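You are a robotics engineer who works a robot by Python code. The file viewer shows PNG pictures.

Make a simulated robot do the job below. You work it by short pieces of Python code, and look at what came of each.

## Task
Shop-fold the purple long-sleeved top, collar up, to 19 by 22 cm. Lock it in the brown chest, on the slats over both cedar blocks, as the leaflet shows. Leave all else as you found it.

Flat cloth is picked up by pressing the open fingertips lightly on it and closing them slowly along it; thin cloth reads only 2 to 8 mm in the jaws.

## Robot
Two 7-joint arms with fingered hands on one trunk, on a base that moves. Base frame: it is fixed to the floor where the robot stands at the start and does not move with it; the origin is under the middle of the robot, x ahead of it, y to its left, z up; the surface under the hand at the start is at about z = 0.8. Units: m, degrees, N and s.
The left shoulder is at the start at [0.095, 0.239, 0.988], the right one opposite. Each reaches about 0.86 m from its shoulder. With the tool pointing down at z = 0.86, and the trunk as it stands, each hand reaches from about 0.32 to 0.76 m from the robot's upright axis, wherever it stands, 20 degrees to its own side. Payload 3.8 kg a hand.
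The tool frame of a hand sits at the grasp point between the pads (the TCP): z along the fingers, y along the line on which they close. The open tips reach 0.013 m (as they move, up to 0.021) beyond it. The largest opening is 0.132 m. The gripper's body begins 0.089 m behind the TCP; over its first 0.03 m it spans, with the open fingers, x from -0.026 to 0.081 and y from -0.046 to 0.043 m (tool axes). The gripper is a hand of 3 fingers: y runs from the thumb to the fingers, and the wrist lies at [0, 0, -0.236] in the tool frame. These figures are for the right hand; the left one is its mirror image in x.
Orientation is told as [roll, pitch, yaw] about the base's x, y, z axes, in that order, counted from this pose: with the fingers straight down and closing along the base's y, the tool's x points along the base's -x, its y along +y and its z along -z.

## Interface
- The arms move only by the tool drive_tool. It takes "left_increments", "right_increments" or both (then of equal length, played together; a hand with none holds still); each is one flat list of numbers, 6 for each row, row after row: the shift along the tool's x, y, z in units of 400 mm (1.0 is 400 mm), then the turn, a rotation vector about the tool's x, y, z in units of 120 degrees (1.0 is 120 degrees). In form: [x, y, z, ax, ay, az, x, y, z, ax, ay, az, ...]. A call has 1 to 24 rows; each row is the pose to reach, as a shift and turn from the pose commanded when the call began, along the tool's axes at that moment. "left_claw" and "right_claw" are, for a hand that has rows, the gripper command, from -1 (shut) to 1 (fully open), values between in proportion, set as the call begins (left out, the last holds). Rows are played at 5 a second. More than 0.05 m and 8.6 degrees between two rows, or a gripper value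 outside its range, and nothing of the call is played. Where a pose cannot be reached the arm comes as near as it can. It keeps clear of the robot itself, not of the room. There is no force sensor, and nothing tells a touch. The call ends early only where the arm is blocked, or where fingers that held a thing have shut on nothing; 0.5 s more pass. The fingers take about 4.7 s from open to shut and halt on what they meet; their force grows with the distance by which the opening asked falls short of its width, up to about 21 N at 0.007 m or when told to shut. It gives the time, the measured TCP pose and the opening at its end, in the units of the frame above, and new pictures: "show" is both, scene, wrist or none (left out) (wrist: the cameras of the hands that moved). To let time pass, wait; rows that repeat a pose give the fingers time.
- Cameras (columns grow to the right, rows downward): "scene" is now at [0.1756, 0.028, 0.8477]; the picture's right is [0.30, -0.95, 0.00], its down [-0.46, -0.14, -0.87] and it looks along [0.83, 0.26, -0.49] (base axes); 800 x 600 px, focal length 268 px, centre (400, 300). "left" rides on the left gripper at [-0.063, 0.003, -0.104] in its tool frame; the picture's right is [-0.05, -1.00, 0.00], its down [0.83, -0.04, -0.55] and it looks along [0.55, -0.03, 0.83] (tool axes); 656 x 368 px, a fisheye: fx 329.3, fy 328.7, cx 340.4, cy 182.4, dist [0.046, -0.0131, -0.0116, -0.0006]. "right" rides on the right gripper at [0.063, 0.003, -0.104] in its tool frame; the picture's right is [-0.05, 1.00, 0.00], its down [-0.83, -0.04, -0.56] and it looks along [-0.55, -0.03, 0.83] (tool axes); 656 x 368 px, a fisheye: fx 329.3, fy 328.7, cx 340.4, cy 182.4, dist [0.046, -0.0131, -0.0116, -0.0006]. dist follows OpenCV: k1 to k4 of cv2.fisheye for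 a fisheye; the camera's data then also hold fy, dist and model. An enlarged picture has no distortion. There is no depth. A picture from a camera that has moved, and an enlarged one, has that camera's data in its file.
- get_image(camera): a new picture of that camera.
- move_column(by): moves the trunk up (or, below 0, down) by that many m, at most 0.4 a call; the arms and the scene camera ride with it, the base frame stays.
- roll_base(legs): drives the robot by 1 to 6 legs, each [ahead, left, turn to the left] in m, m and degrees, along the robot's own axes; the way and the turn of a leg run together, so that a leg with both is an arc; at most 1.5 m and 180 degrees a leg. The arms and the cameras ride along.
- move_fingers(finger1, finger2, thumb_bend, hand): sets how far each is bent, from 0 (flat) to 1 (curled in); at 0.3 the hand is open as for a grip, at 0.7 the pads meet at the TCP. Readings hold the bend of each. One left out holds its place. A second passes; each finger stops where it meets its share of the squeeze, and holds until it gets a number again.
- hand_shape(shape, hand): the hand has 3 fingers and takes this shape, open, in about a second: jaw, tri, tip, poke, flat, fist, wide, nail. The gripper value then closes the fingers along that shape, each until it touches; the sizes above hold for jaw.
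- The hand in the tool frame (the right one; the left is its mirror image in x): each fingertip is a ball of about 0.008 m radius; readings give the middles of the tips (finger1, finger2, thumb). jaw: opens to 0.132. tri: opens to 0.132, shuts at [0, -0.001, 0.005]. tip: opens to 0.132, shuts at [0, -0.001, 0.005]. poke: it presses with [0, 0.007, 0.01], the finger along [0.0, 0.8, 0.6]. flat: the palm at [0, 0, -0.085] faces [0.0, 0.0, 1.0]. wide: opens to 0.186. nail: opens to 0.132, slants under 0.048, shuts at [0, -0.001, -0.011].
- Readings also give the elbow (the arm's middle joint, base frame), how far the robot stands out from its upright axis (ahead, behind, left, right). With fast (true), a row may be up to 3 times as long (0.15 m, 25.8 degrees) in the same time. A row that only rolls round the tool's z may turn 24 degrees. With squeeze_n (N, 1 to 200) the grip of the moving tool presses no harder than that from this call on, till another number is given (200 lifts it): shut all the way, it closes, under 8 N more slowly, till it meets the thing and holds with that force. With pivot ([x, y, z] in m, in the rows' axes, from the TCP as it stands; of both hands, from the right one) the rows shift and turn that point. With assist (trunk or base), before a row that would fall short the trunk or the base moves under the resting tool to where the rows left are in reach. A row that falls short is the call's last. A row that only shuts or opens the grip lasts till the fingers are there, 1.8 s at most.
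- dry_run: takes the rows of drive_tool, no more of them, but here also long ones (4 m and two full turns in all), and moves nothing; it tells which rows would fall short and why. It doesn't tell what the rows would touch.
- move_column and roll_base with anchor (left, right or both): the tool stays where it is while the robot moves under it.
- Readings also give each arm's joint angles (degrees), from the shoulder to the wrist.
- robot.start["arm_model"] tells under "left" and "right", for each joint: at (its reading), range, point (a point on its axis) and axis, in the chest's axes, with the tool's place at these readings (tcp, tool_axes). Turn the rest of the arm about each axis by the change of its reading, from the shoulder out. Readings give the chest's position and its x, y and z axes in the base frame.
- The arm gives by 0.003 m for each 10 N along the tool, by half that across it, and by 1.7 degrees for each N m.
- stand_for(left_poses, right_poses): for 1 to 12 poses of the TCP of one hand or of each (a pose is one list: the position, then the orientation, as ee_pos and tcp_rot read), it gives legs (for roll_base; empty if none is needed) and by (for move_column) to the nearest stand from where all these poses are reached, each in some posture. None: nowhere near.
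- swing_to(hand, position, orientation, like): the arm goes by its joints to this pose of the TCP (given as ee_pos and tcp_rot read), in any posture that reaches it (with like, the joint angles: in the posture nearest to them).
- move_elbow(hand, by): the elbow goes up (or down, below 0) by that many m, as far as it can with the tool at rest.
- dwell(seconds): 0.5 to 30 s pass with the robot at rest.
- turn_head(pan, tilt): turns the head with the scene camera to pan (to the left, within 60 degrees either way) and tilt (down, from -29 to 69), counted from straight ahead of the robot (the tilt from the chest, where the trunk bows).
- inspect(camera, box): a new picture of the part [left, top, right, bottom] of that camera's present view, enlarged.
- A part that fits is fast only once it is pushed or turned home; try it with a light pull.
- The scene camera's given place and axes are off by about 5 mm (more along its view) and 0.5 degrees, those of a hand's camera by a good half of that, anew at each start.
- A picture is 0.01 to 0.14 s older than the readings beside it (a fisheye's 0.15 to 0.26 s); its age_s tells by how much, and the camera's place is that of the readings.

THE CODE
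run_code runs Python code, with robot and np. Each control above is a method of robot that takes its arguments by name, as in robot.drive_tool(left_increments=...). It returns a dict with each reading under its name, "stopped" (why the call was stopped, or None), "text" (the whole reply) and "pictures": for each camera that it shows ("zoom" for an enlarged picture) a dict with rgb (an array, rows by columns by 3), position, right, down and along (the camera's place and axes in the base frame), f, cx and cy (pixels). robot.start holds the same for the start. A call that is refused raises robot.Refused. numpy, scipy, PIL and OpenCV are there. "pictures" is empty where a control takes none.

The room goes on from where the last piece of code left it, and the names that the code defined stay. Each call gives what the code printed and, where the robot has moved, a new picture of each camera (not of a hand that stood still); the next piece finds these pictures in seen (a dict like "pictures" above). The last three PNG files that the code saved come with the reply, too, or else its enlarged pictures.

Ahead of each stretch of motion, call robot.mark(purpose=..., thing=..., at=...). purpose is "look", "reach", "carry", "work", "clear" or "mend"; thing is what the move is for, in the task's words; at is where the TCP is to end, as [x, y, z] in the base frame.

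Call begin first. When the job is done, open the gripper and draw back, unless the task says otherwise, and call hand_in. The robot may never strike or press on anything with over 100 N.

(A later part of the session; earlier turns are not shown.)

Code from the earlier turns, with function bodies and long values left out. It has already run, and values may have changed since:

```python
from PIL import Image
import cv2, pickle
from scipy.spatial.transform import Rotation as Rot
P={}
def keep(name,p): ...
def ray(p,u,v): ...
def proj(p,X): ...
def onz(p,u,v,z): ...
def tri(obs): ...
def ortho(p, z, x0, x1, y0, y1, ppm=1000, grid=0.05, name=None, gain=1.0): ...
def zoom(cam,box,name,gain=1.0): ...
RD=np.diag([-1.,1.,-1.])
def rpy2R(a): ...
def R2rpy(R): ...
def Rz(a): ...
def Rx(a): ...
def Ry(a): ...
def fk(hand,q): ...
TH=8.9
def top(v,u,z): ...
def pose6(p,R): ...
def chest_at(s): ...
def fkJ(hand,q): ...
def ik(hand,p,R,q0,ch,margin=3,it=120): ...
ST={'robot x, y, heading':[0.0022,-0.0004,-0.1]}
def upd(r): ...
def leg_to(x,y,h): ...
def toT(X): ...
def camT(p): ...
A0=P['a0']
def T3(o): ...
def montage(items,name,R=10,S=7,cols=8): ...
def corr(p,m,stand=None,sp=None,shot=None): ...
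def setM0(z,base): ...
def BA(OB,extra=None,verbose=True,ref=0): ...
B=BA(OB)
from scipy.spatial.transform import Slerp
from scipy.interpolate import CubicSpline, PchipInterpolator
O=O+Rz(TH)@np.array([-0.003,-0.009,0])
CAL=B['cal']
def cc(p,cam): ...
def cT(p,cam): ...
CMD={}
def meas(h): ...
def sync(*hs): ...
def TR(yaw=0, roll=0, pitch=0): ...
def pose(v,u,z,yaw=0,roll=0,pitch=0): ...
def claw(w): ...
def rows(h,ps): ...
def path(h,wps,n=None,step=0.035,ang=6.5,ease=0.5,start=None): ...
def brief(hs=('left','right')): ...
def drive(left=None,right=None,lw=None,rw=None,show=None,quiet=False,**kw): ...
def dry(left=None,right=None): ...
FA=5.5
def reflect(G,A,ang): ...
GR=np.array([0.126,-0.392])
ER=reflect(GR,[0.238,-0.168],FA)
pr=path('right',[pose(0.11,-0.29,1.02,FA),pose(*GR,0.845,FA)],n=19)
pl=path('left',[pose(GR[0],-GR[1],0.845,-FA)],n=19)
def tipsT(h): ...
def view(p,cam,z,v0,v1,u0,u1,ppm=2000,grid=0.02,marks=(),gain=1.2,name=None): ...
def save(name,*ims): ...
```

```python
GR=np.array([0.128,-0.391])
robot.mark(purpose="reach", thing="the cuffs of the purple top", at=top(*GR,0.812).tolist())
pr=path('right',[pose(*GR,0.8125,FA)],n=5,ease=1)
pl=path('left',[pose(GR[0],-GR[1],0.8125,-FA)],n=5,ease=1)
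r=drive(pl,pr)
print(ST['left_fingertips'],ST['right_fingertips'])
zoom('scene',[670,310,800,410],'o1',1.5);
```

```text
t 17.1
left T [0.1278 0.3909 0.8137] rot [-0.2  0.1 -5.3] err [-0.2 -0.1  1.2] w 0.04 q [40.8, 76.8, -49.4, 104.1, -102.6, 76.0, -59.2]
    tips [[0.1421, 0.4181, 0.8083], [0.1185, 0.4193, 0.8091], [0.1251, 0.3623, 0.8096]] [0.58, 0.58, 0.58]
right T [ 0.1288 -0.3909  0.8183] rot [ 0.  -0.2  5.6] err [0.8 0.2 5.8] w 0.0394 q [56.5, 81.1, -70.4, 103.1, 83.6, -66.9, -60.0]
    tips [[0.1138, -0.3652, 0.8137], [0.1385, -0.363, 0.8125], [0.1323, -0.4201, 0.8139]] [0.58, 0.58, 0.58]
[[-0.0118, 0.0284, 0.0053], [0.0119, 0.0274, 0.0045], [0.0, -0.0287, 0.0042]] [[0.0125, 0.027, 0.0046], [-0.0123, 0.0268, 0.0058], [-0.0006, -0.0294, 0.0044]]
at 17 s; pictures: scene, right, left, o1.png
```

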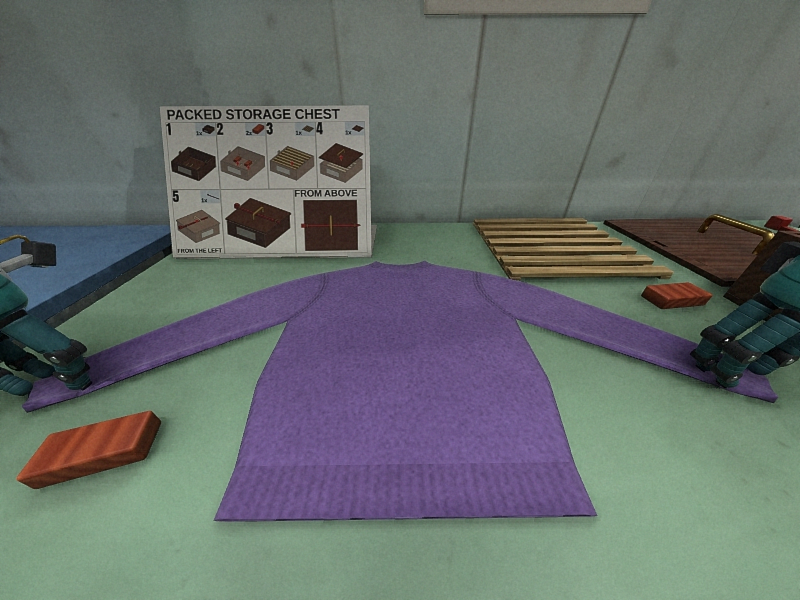

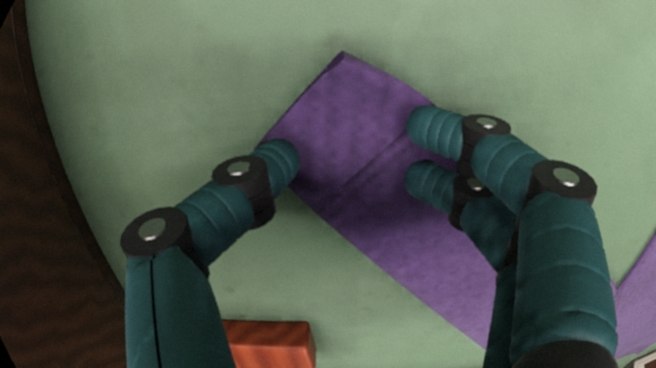

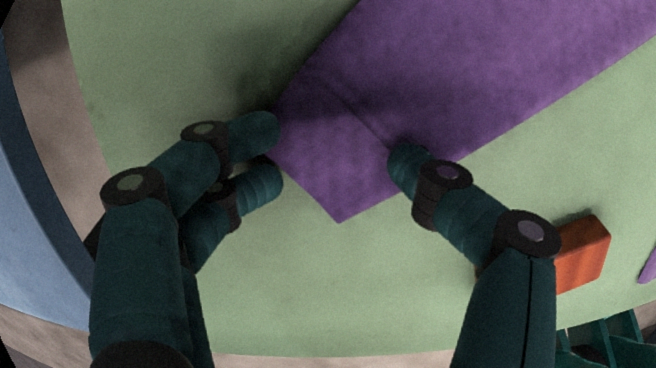

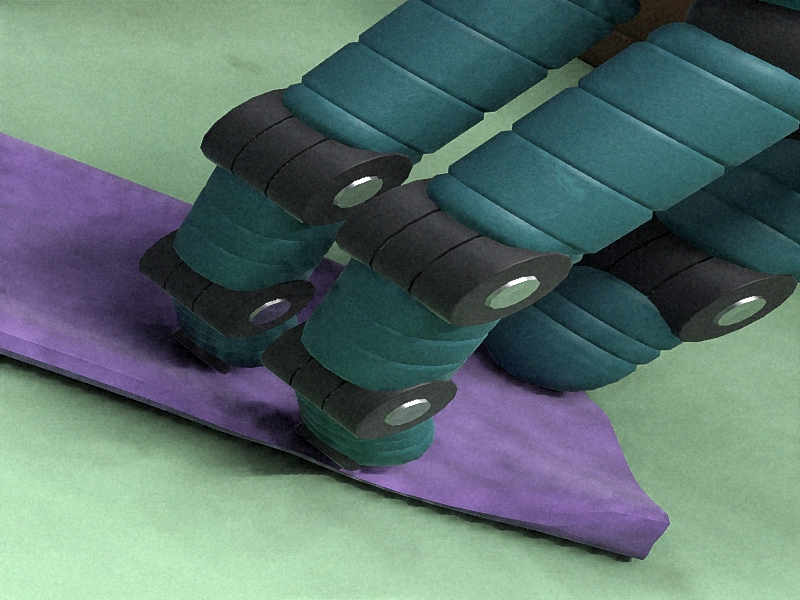

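```python
r=drive([pose(GR[0],-GR[1],0.810,-FA)],[pose(*GR,0.8150,FA)])
zoom('scene',[0,320,130,420],'o1',1.5);
```

```text
t 17.8
left T [0.1278 0.3909 0.8134] rot [-0.2  0.  -5.3] err [-0.2 -0.1  3.4] w 0.0402 q [40.7, 76.9, -49.3, 104.3, -102.6, 75.8, -59.2]
    tips [[0.1422, 0.4181, 0.808], [0.1185, 0.4193, 0.8088], [0.1251, 0.3623, 0.8093]] [0.58, 0.58, 0.58]
right T [ 0.1288 -0.3911  0.8185] rot [ 0.  -0.1  5.6] err [0.8 0.  3.5] w 0.0394 q [56.5, 81.2, -70.3, 103.1, 83.8, -67.0, -60.1]
    tips [[0.1138, -0.3654, 0.8139], [0.1379, -0.362, 0.8141], [0.1323, -0.4203, 0.8141]] [0.58, 0.58, 0.58]
at 18 s; pictures: scene, o1.png
```

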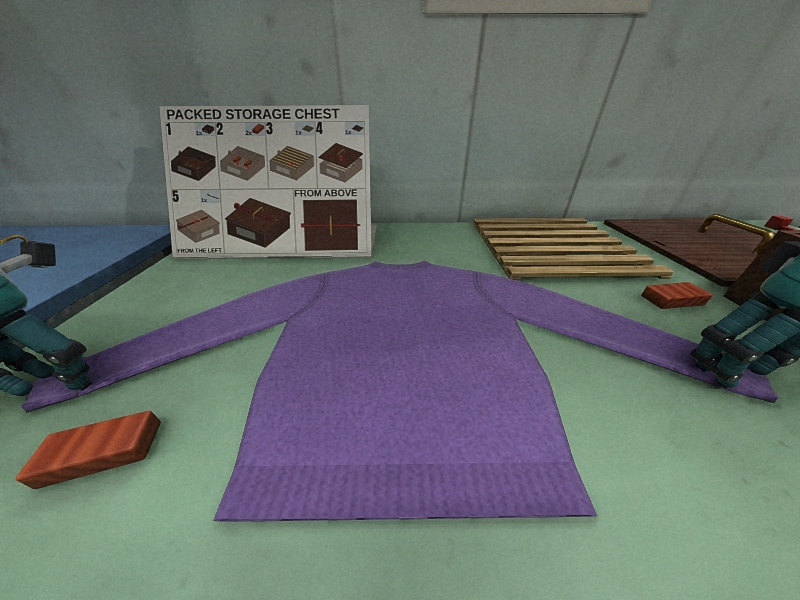

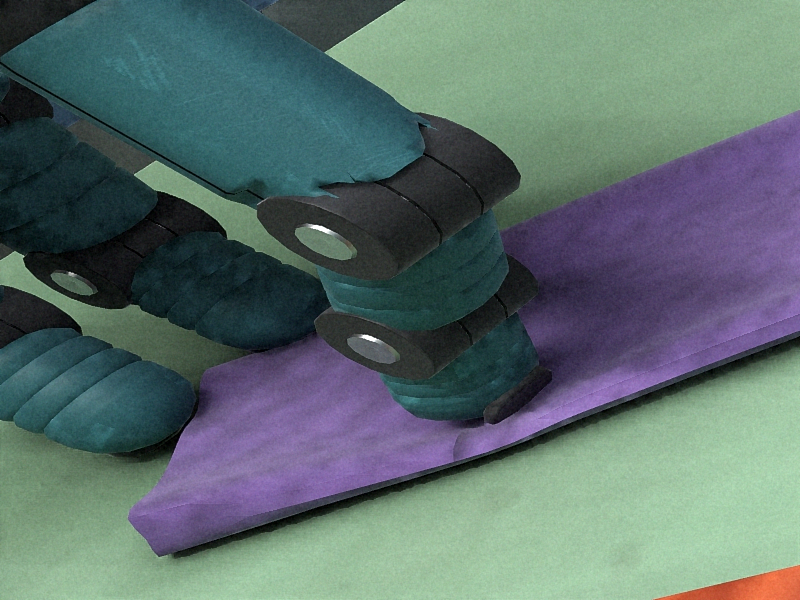

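```python
robot.mark(purpose="work", thing="pinch the cuffs of the purple top", at=top(*GR,0.815).tolist())
r=drive([CMD['left']],[CMD['right']],lw=0,rw=0)
a=zoom('scene',[0,320,130,420],'o1',1.5);b=zoom('scene',[670,320,800,420],'o2',1.5)
```

```text
t 20.2
left T [0.1287 0.3897 0.8133] rot [-0.3 -0.1 -5.3] err [ 0.9 -1.1  3.3] w 0.0 q [40.8, 76.8, -49.3, 104.2, -102.5, 75.8, -59.3]
    tips [[0.1406, 0.3914, 0.808], [0.1167, 0.3939, 0.8071], [0.1278, 0.3808, 0.8094]] [0.72, 0.72, 0.7]
right T [ 0.1288 -0.3911  0.819 ] rot [ 0.1 -0.2  5.6] err [0.8 0.  4. ] w 0.0 q [56.5, 81.3, -70.2, 103.4, 83.7, -66.9, -59.9]
    tips [[0.1168, -0.3866, 0.8123], [0.1401, -0.3847, 0.8132], [0.1299, -0.3975, 0.8138]] [0.71, 0.71, 0.7]
at 21 s; pictures: scene, right, left, o1.png, o2.png
```

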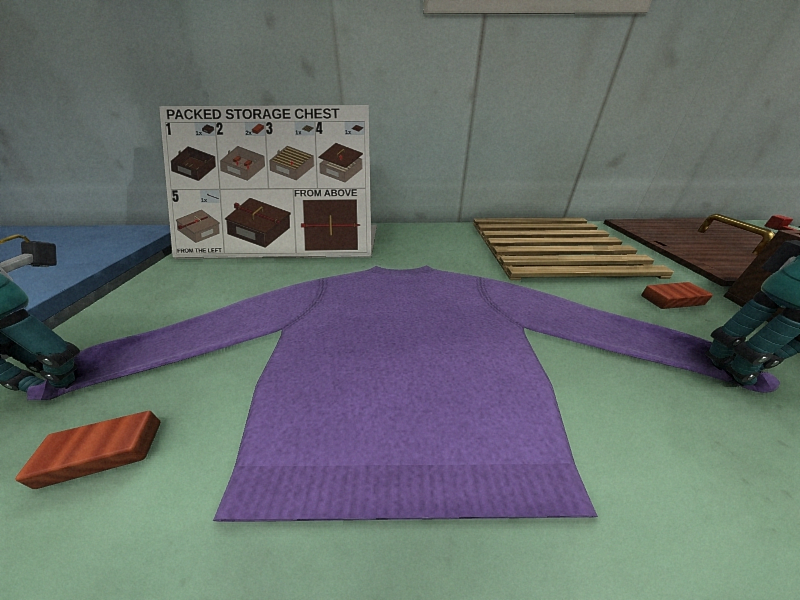

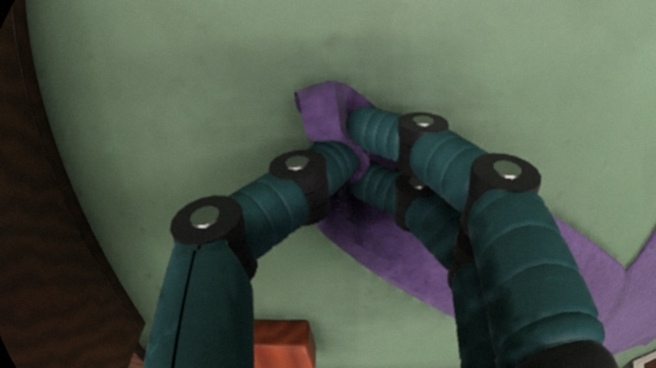

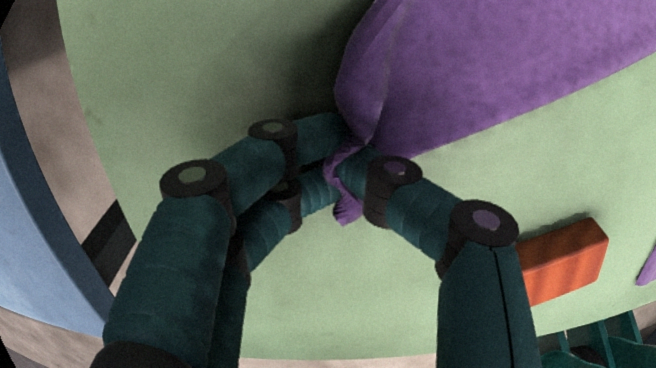

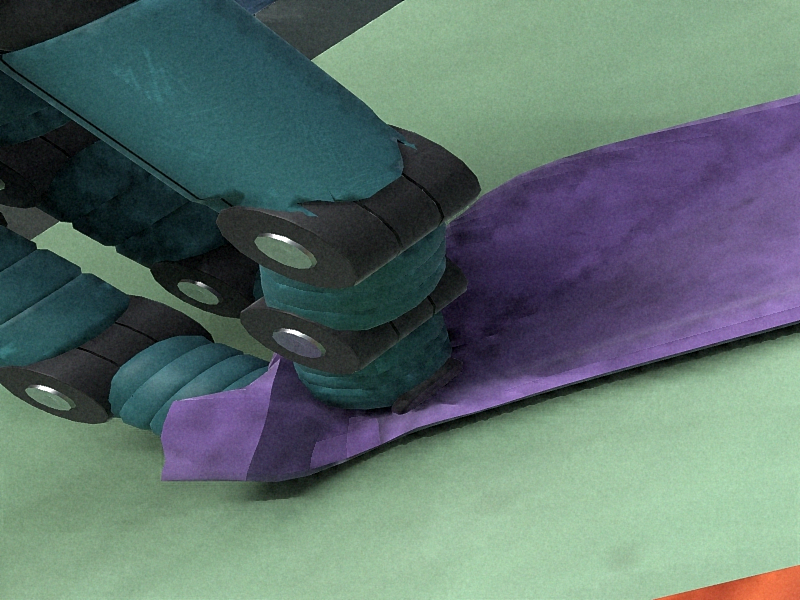

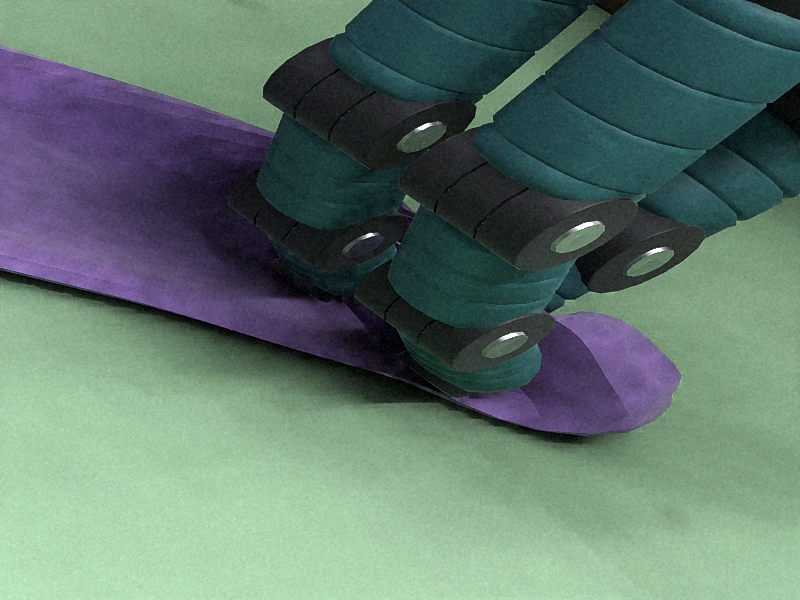

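```python
view(seen['scene'],'scene',0.804,-0.05,0.5,-0.5,0.5,ppm=1000,grid=0.05,name='o1',gain=1.4)
zoom('scene',[240,240,560,400],'o2',1.6);
```

```text
at 21 s; pictures: o1.png, o2.png
```

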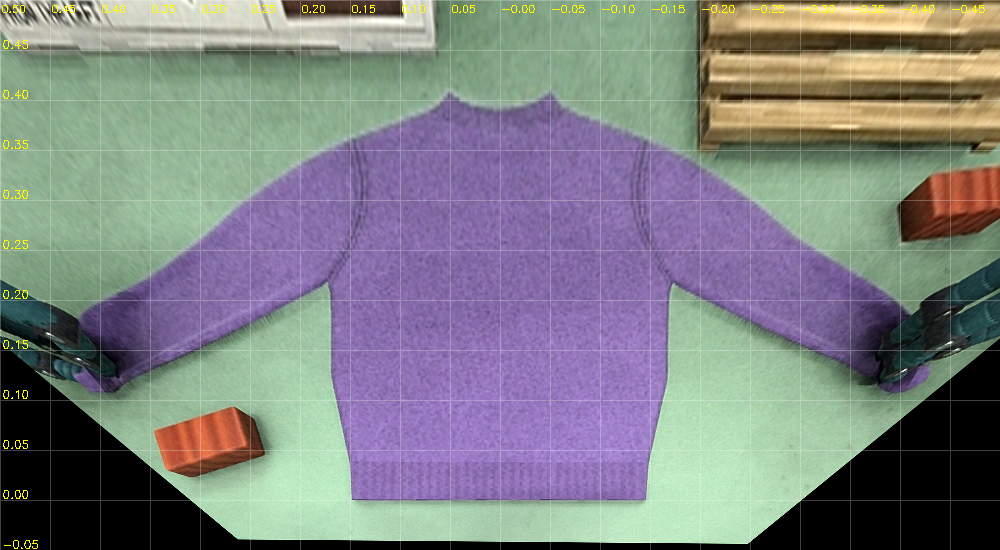

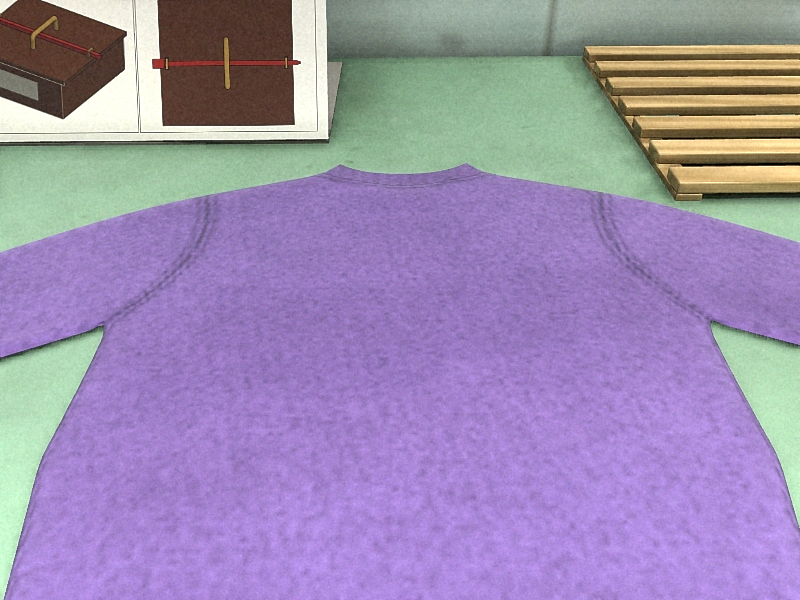

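```python
robot.mark(purpose="work", thing="fold the right sleeve of the purple top", at=top(0.088,0.018,0.838).tolist())
pr=path('right',[pose(0.127,-0.365,0.855,FA),pose(0.118,-0.29,0.92,FA,-4),pose(0.107,-0.18,0.955,FA,-12),pose(0.096,-0.07,0.915,FA,-20),pose(0.088,0.018,0.838,FA,-25)],n=24,ease=0.9)
r=drive(right=pr)
view(robot.get_image(camera='scene')['pictures']['scene'],'scene',0.806,-0.05,0.5,-0.5,0.5,ppm=1000,grid=0.05,name='o1',gain=1.4);
```

```text
t 26.3
right T [0.088  0.0178 0.8386] rot [-24.9   2.1   5.1] err [ 0.  -0.2  0.6] w 0.0 q [90.2, 9.9, -89.5, 82.9, 83.4, -98.4, -3.9]
    tips [[0.076, 0.019, 0.8306], [0.0992, 0.021, 0.8306], [0.0895, 0.0099, 0.8384]] [0.71, 0.71, 0.7]
at 26 s; pictures: scene, right, o1.png
```

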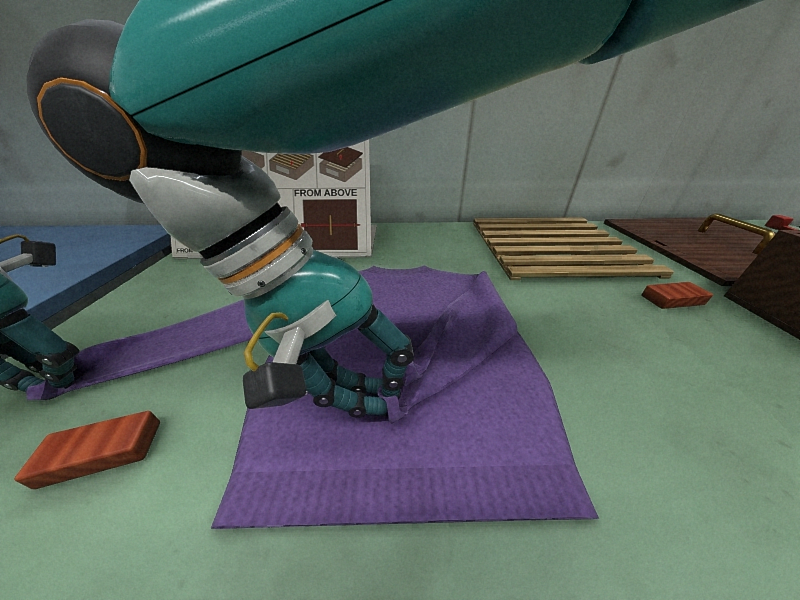

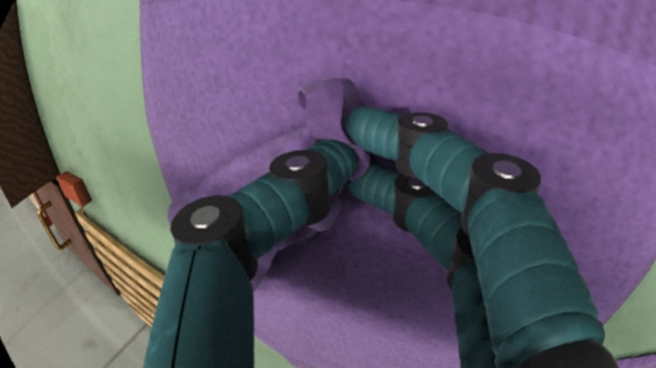

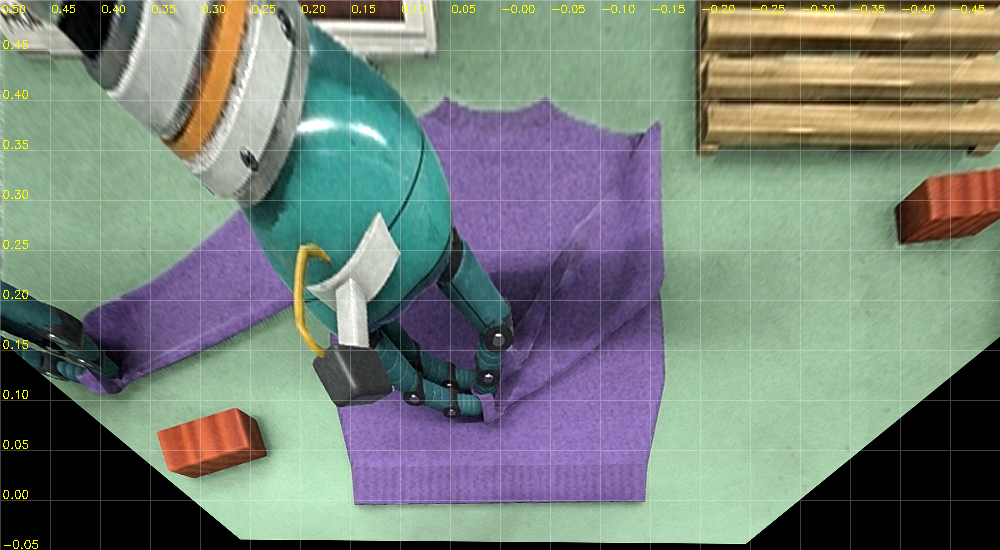

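```python
zoom('scene',[340,250,580,440],'o1',1.8);
```

```text
at 26 s; pictures: o1.png
```

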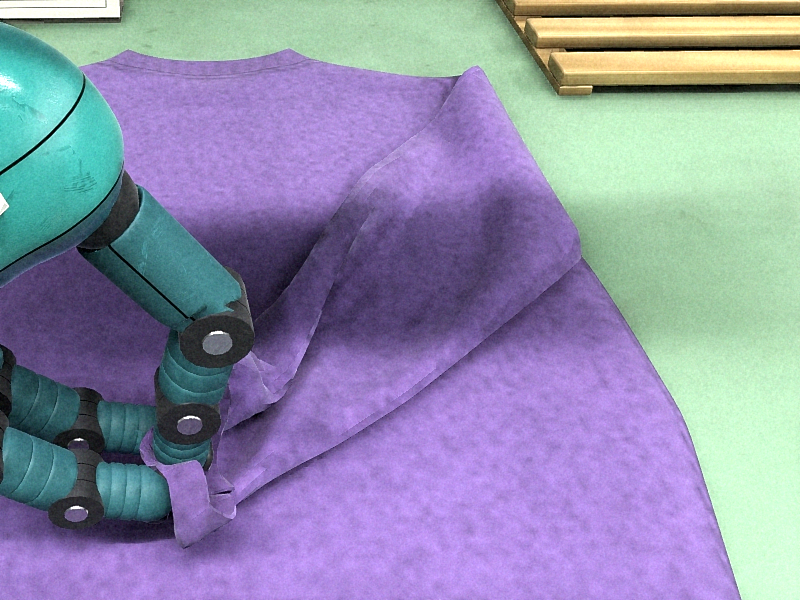

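```python
robot.mark(purpose="clear", thing="the right cuff of the purple top", at=top(0.09,0.02,0.90).tolist())
pr=[pose(0.087,0.020,0.836,FA,-25),pose(0.086,0.023,0.836,FA,-24),pose(0.085,0.027,0.838,FA,-23),pose(0.084,0.032,0.842,FA,-21),pose(0.083,0.037,0.85,FA,-18),pose(0.084,0.038,0.866,FA,-14),pose(0.087,0.032,0.886,FA,-9),pose(0.09,0.02,0.90,FA,-5)]
r=drive(right=pr,rw=0.04)
zoom('scene',[300,250,580,460],'o1',1.8);
```

```text
t 28.4
right T [0.0896 0.0202 0.9005] rot [-5.   0.2  5.5] err [-0.5  0.2  0.5] w 0.0394 q [89.9, 26.5, -79.1, 102.1, 84.4, -88.9, -2.3]
    tips [[0.0752, 0.0471, 0.8932], [0.0988, 0.0486, 0.8925], [0.0924, -0.009, 0.899]] [0.58, 0.58, 0.58]
at 28 s; pictures: scene, right, o1.png
```

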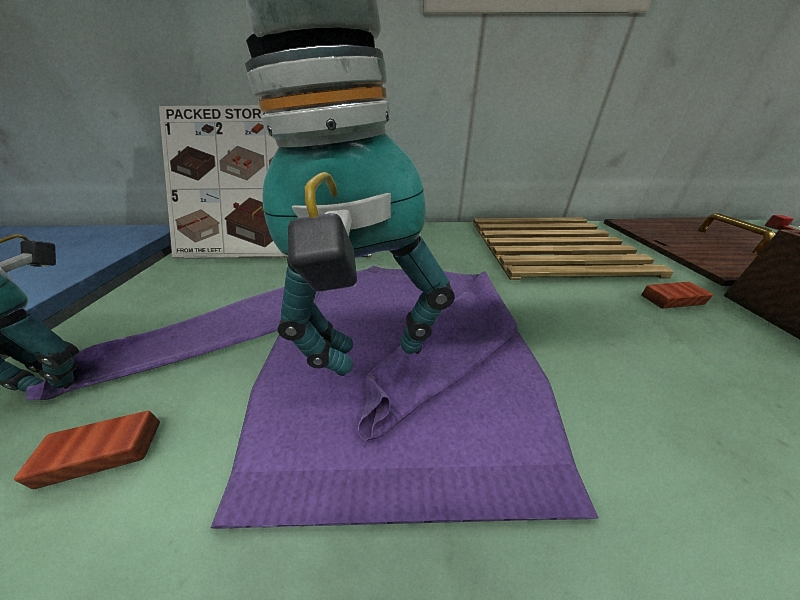

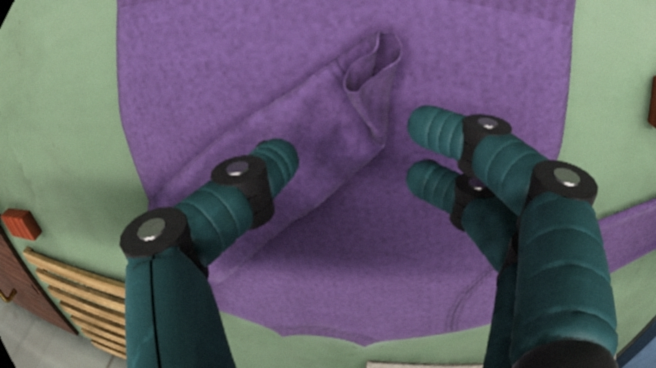

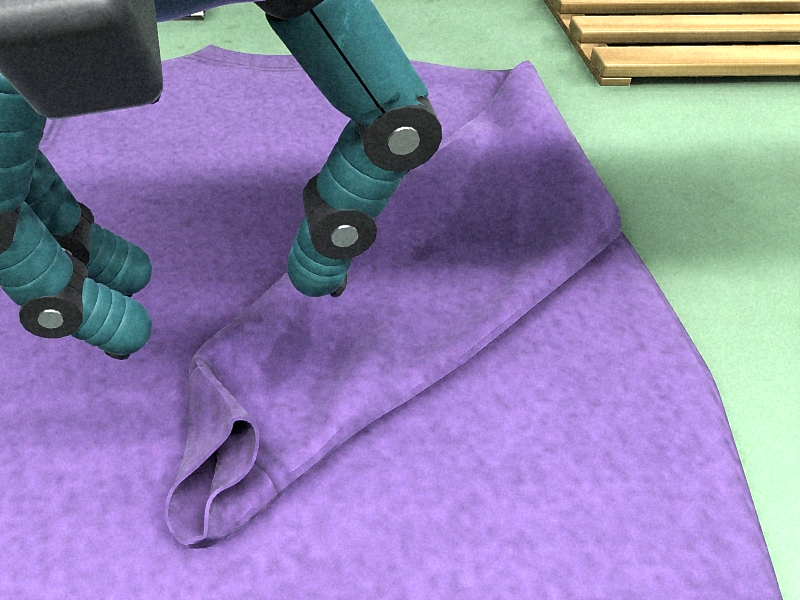

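```python
robot.mark(purpose="work", thing="fold the left sleeve of the purple top", at=top(0.088,-0.022,0.836).tolist())
pl=path('left',[pose(0.127,0.365,0.852,-FA),pose(0.118,0.29,0.918,-FA,4),pose(0.107,0.18,0.953,-FA,12),pose(0.096,0.07,0.913,-FA,22),pose(0.088,-0.020,0.840,-FA,30)],n=24,ease=0.9)
pr=path('right',[pose(0.16,-0.14,0.93,0,0,4),pose(0.27,-0.25,0.93,0,0,10)],n=16,ease=0.9)
dry(pl,pr)
r=drive(pl,pr)
view(robot.get_image(camera='scene')['pictures']['scene'],'scene',0.806,-0.05,0.5,-0.3,0.3,ppm=1200,grid=0.05,name='o1',gain=1.5);
```

```text
every row is in reach
t 34.3
left T [ 0.0883 -0.0202  0.8399] rot [29.7  2.5 -4.7] err [ 0.3 -0.2 -0.1] w 0.0 q [94.6, 4.8, -94.8, 75.9, -90.5, 97.9, -4.5]
    tips [[0.1002, -0.0162, 0.8362], [0.0763, -0.0135, 0.8366], [0.0876, -0.0249, 0.832]] [0.72, 0.72, 0.7]
right T [ 0.27   -0.2498  0.9302] rot [ -0.3 -10.2  -0. ] err [-0.1  0.2  0.2] w 0.0394 q [81.4, 61.8, -74.0, 91.2, 83.4, -76.1, -42.7]
    tips [[0.2594, -0.2212, 0.9232], [0.2827, -0.2219, 0.9268], [0.2707, -0.2789, 0.9263]] [0.58, 0.58, 0.58]
at 34 s; pictures: scene, right, left, o1.png
```

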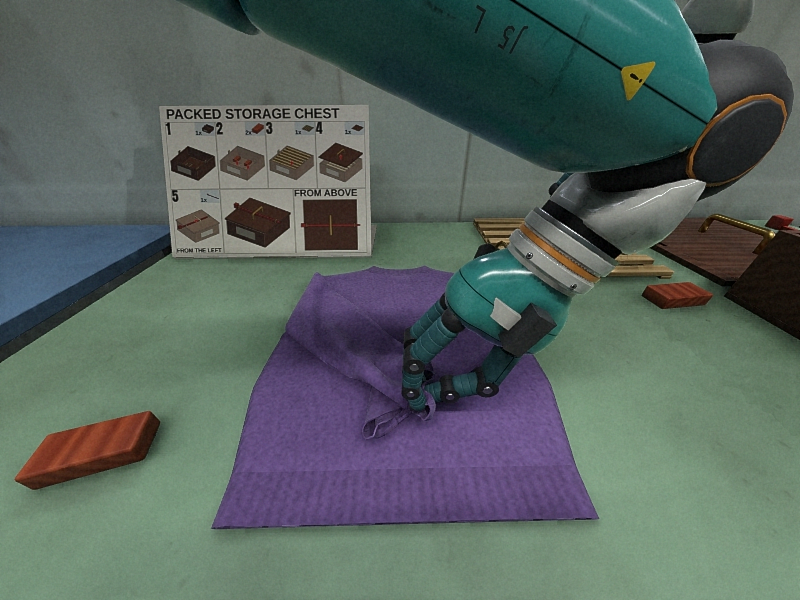

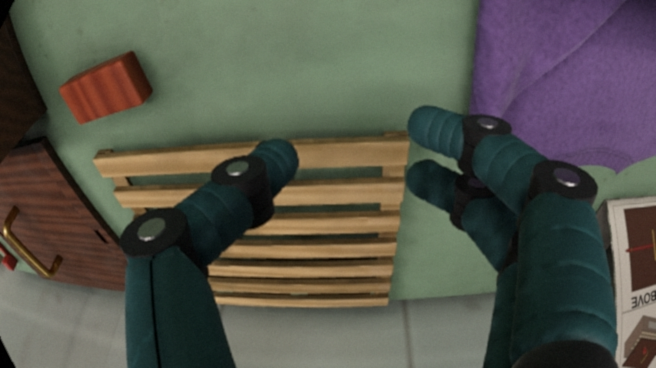

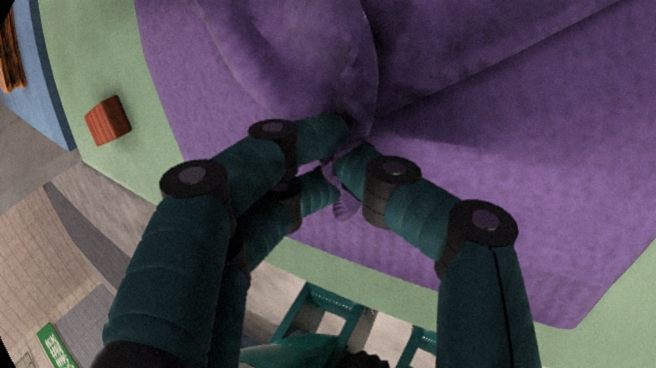

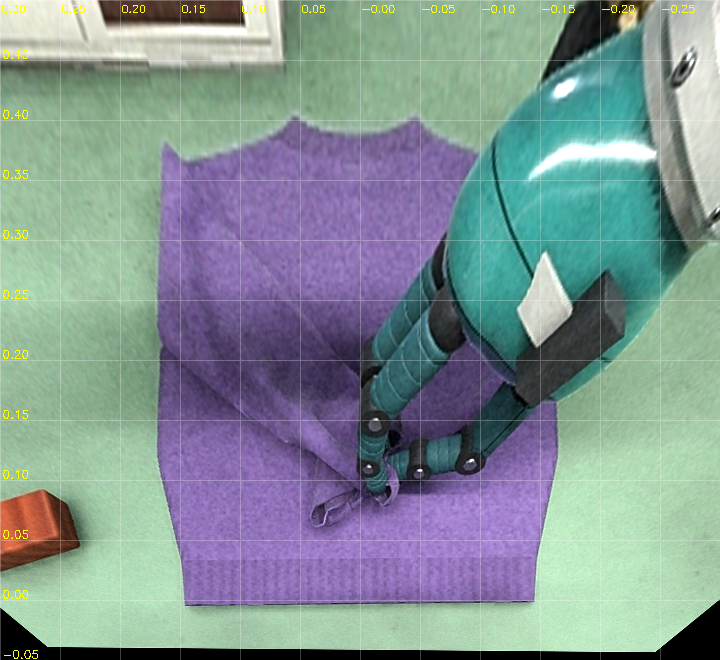

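```python
robot.mark(purpose="clear", thing="the left cuff of the purple top", at=top(0.06,-0.075,0.88).tolist())
pl=[pose(0.087,-0.021,0.837,-FA,28),pose(0.086,-0.023,0.834,-FA,24),pose(0.085,-0.026,0.831,-FA,19),pose(0.084,-0.031,0.829,-FA,14),pose(0.083,-0.040,0.827,-FA,9),pose(0.081,-0.052,0.827,-FA,6),pose(0.078,-0.066,0.828,-FA,4),pose(0.075,-0.078,0.835,-4,2),pose(0.07,-0.085,0.85,-3,1),pose(0.065,-0.088,0.868,-1,0),pose(0.06,-0.088,0.88,0,0)]
dry(pl)
r=drive(pl,lw=0.036)
zoom('scene',[240,250,560,490],'o1',1.8);
```

```text
every row is in reach
t 37.0
left T [ 0.0604 -0.0889  0.8806] rot [ 0.2 -0.4 -0. ] err [ 0.5 -0.8  0.6] w 0.0362 q [92.7, 17.0, -83.3, 97.2, -95.9, 80.5, 9.6]
    tips [[0.0723, -0.0631, 0.8754], [0.0483, -0.0626, 0.8761], [0.0607, -0.1161, 0.8771]] [0.59, 0.59, 0.59]
at 37 s; pictures: scene, left, o1.png
```

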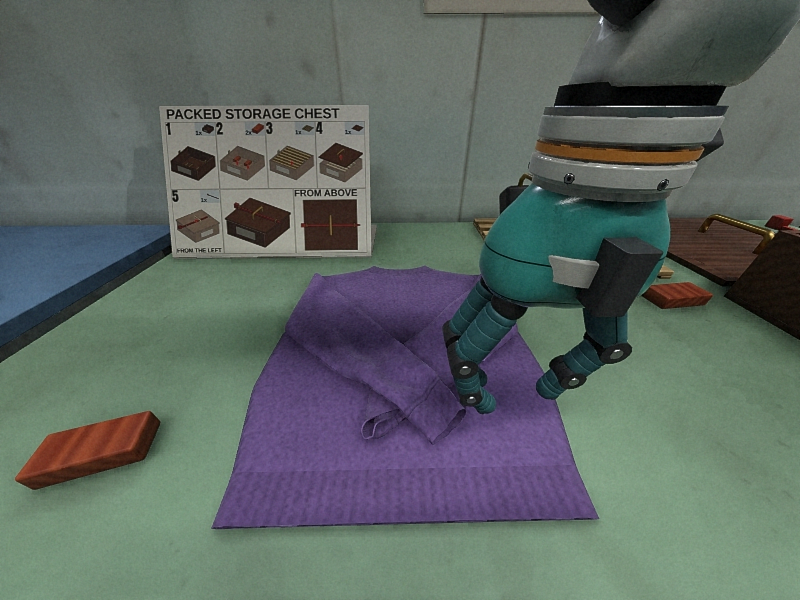

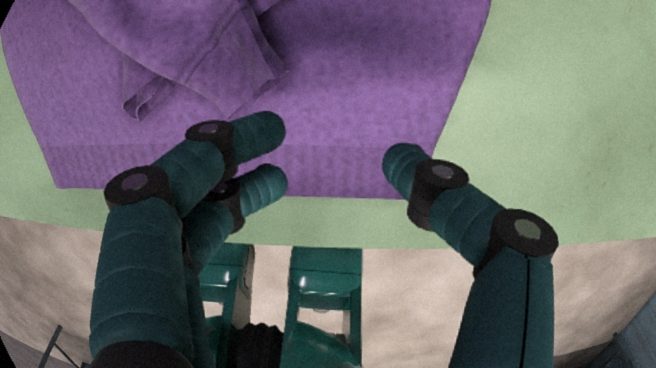

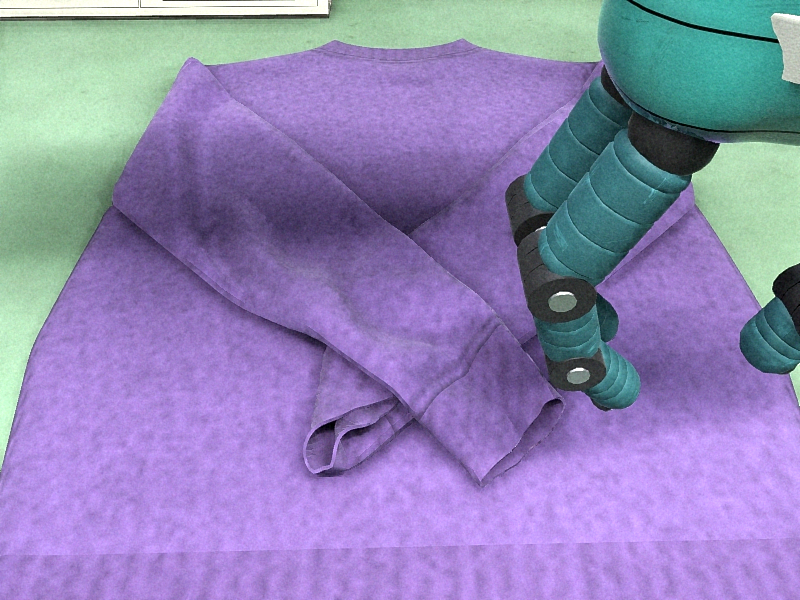

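```python
view(seen['scene'],'scene',0.808,-0.05,0.45,-0.25,0.25,ppm=1400,grid=0.05,name='o1',gain=1.5)
for pt in (0,4,8):
    print('pitch',pt)
    L=[pose(0.02,-0.148,0.85),pose(0.02,-0.148,0.812),pose(0.02,-0.127,0.812),pose(0.02,-0.09,0.86,0,-8),pose(0.02,-0.05,0.83,0,-20)]
    R_=[pose(0.335,-0.161,0.86,0,0,pt),pose(0.335,-0.161,0.816,0,0,pt),pose(0.335,-0.14,0.816,0,0,pt),pose(0.355,-0.09,0.87,0,-8,15),pose(0.355,-0.04,0.84,0,-20,22)]
    dry(L,R_)
```

```text
pitch 0
every row is in reach
pitch 4
every row is in reach
pitch 8
every row is in reach
at 37 s; pictures: scene, o1.png
```

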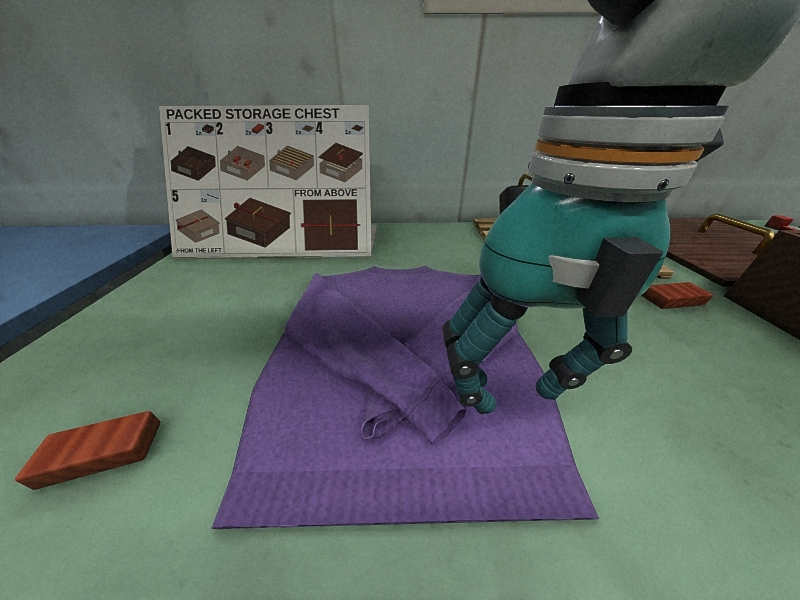

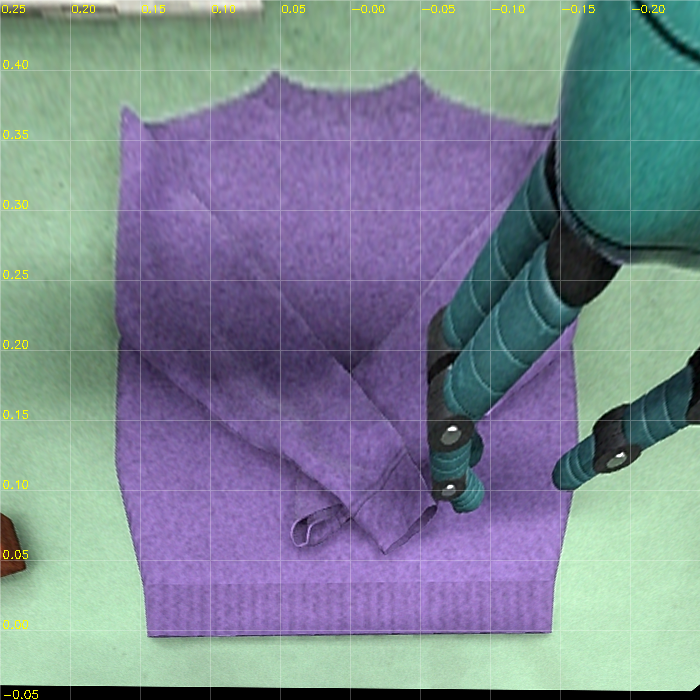

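```python
robot.mark(purpose="reach", thing="the right side of the purple top", at=top(0.326,-0.158,0.85).tolist())
pl=path('left',[pose(0.03,-0.135,0.865),pose(0.02,-0.146,0.842)],n=9,ease=0.9)
pr=path('right',[pose(0.315,-0.175,0.89,0,0,4),pose(0.326,-0.158,0.85,0,0,2)],n=9,ease=0.9)
r=drive(pl,pr,lw=0.034,rw=0.034,show='both')
pp=r['pictures']
save('o1',view(pp['left'],'left',0.804,-0.04,0.12,-0.23,-0.05,marks=tipsT('left')),view(pp['right'],'right',0.81,0.24,0.42,-0.25,-0.07,marks=tipsT('right')))
```

```text
t 39.3
left T [ 0.0212 -0.147   0.8422] rot [ 0.2 -0.4 -0. ] err [ 1.3 -0.8  0.2] w 0.034 q [91.7, 4.6, -86.2, 88.9, -99.0, 78.4, 13.9]
    tips [[0.0332, -0.1215, 0.8376], [0.0093, -0.1215, 0.8374], [0.0211, -0.1727, 0.8381]] [0.6, 0.6, 0.6]
right T [ 0.3263 -0.1576  0.8509] rot [-0.1 -2.2  0. ] err [0.3 0.4 0.9] w 0.0327 q [82.0, 33.4, -75.3, 54.0, 84.8, -78.0, -53.6]
    tips [[0.3136, -0.1328, 0.844], [0.338, -0.1341, 0.8451], [0.326, -0.1831, 0.8466]] [0.6, 0.6, 0.6]
at 39 s; pictures: scene, right, left, o1.png
```

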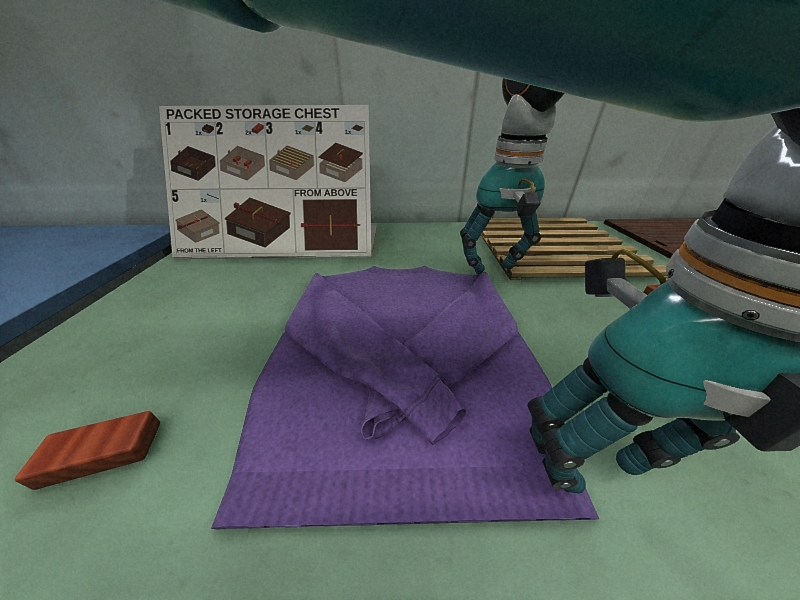

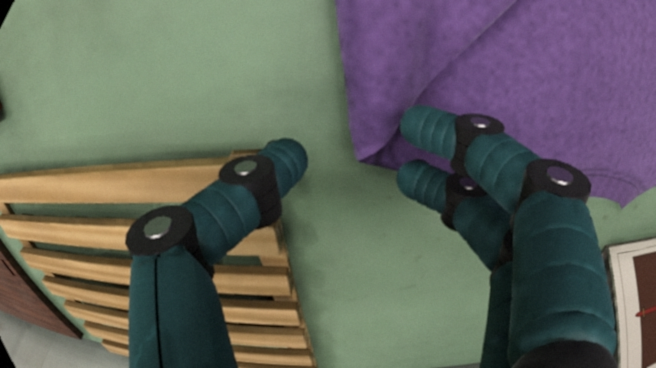

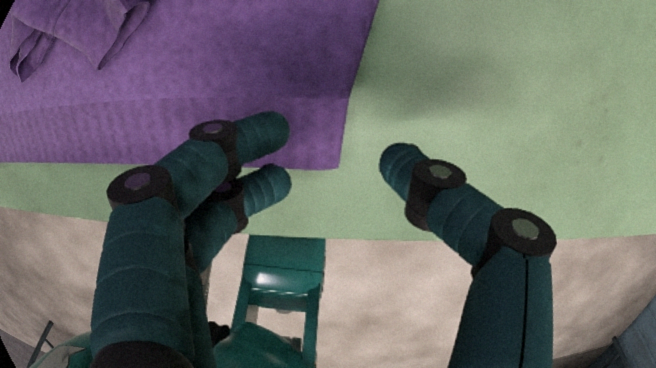

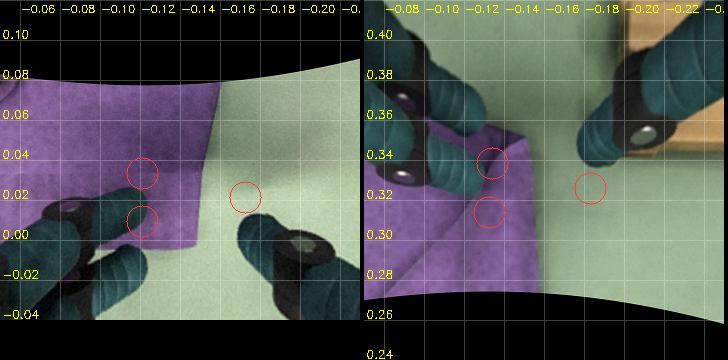

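```python
robot.mark(purpose="reach", thing="the right side of the purple top", at=top(0.324,-0.152,0.816).tolist())
pl=path('left',[pose(0.02,-0.147,0.8135)],n=5,ease=1)
pr=path('right',[pose(0.324,-0.152,0.816,0,0,1)],n=5,ease=1)
r=drive(pl,pr)
```

```text
t 40.8
left T [ 0.0207 -0.147   0.815 ] rot [ 0.3 -0.4  0. ] err [0.7 0.1 1.5] w 0.0343 q [89.4, 3.2, -88.6, 86.6, -101.0, 76.3, 13.2]
    tips [[0.0327, -0.1215, 0.8104], [0.0088, -0.1215, 0.8103], [0.0206, -0.1727, 0.8109]] [0.6, 0.6, 0.6]
right T [ 0.3245 -0.1516  0.8172] rot [ 0.1 -1.2 -0. ] err [0.5 0.5 1.2] w 0.0327 q [79.7, 29.5, -75.4, 48.3, 84.1, -76.1, -55.9]
    tips [[0.312, -0.1266, 0.8115], [0.3362, -0.1281, 0.8113], [0.3241, -0.1771, 0.8128]] [0.6, 0.6, 0.6]
at 41 s; pictures: scene, right, left
```

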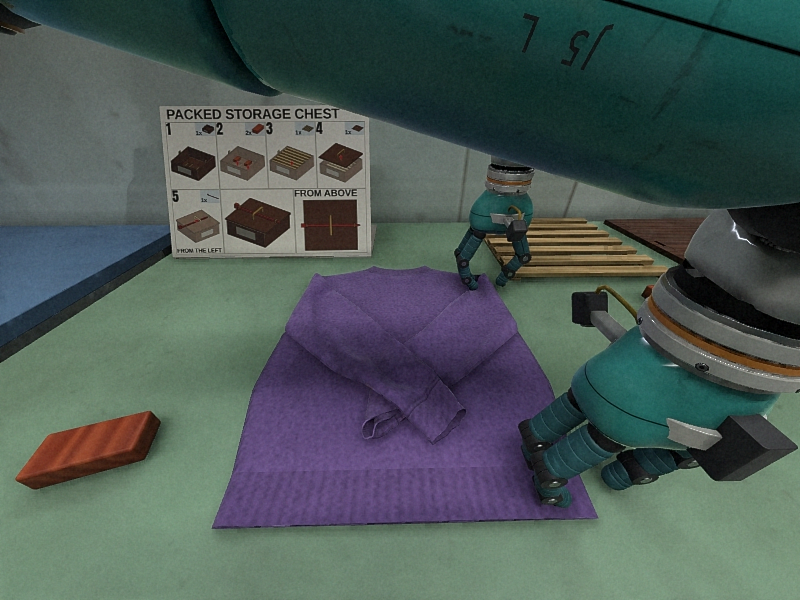

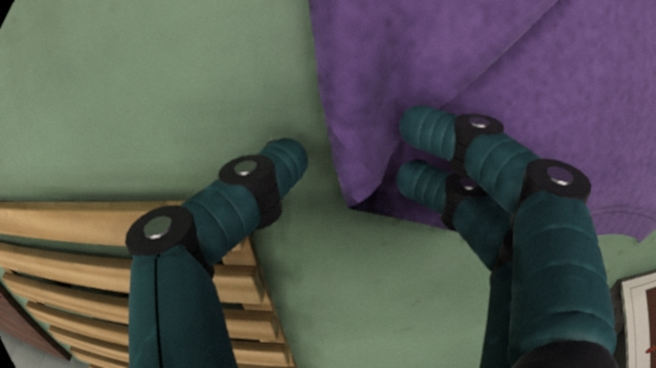

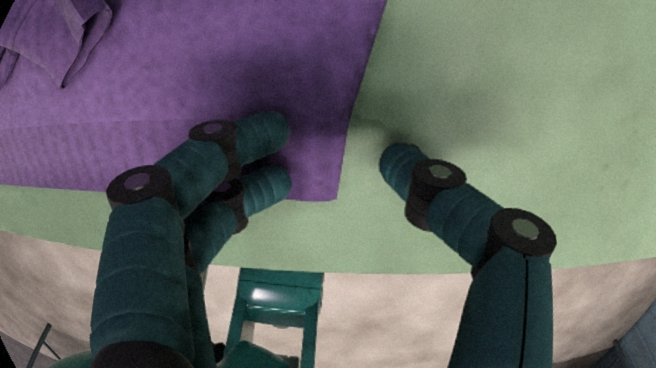

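```python
robot.mark(purpose="work", thing="pinch the right side of the purple top", at=top(0.324,-0.133,0.812).tolist())
r=drive([pose(0.02,-0.147,0.8115)],[pose(0.324,-0.152,0.812,0,0,0.5)])
```

```text
t 41.5
left T [ 0.0205 -0.1474  0.8146] rot [ 0.4 -0.4 -0.1] err [ 0.6 -0.3  3.1] w 0.0348 q [89.4, 3.0, -88.6, 86.2, -100.9, 76.4, 13.0]
    tips [[0.0326, -0.1219, 0.8101], [0.0087, -0.1218, 0.8099], [0.0204, -0.1731, 0.8104]] [0.6, 0.6, 0.6]
right T [ 0.3243 -0.151   0.8152] rot [ 0.5 -0.7  0. ] err [0.2 1.  3.2] w 0.0335 q [79.6, 28.8, -75.0, 46.7, 84.5, -76.3, -57.0]
    tips [[0.3124, -0.1266, 0.8113], [0.3361, -0.1266, 0.8099], [0.3239, -0.1765, 0.8107]] [0.61, 0.6, 0.6]
at 42 s; pictures: scene
```

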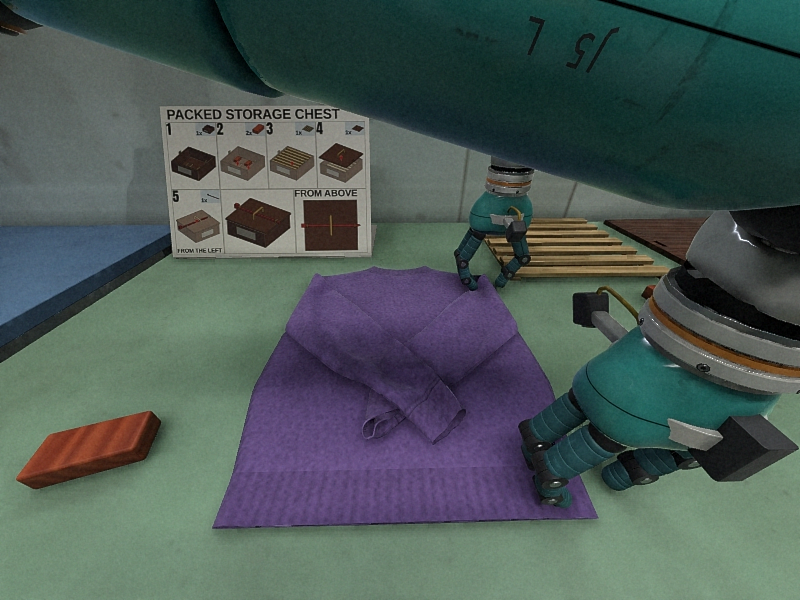

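```python
du=[0.0035,0.007,0.0105,0.014,0.017,0.019,0.020]
pl=[pose(0.02,-0.147+d,0.8118) for d in du]
pr=[pose(0.324,-0.152+d,0.8122,0,0,0.5) for d in du]
r=drive(pl,pr,lw=0,rw=0)
zoom('scene',[430,240,560,330],'o1',1.8);
```

```text
t 43.9
left T [ 0.02   -0.1274  0.8158] rot [ 0.1 -0.4 -0.1] err [ 0.1 -0.4  4. ] w 0.0 q [89.0, 6.6, -89.2, 91.2, -101.8, 76.0, 14.5]
    tips [[0.0326, -0.1242, 0.8097], [0.0089, -0.1226, 0.809], [0.0194, -0.1335, 0.8095]] [0.71, 0.71, 0.7]
right T [ 0.3244 -0.1301  0.8163] rot [ 0.3 -0.7  0. ] err [0.2 1.9 4.1] w 0.0 q [80.4, 26.0, -74.9, 44.8, 84.0, -76.7, -56.0]
    tips [[0.3124, -0.1267, 0.8109], [0.3368, -0.1255, 0.8112], [0.3244, -0.142, 0.81]] [0.71, 0.71, 0.7]
at 44 s; pictures: scene, right, left, o1.png
```

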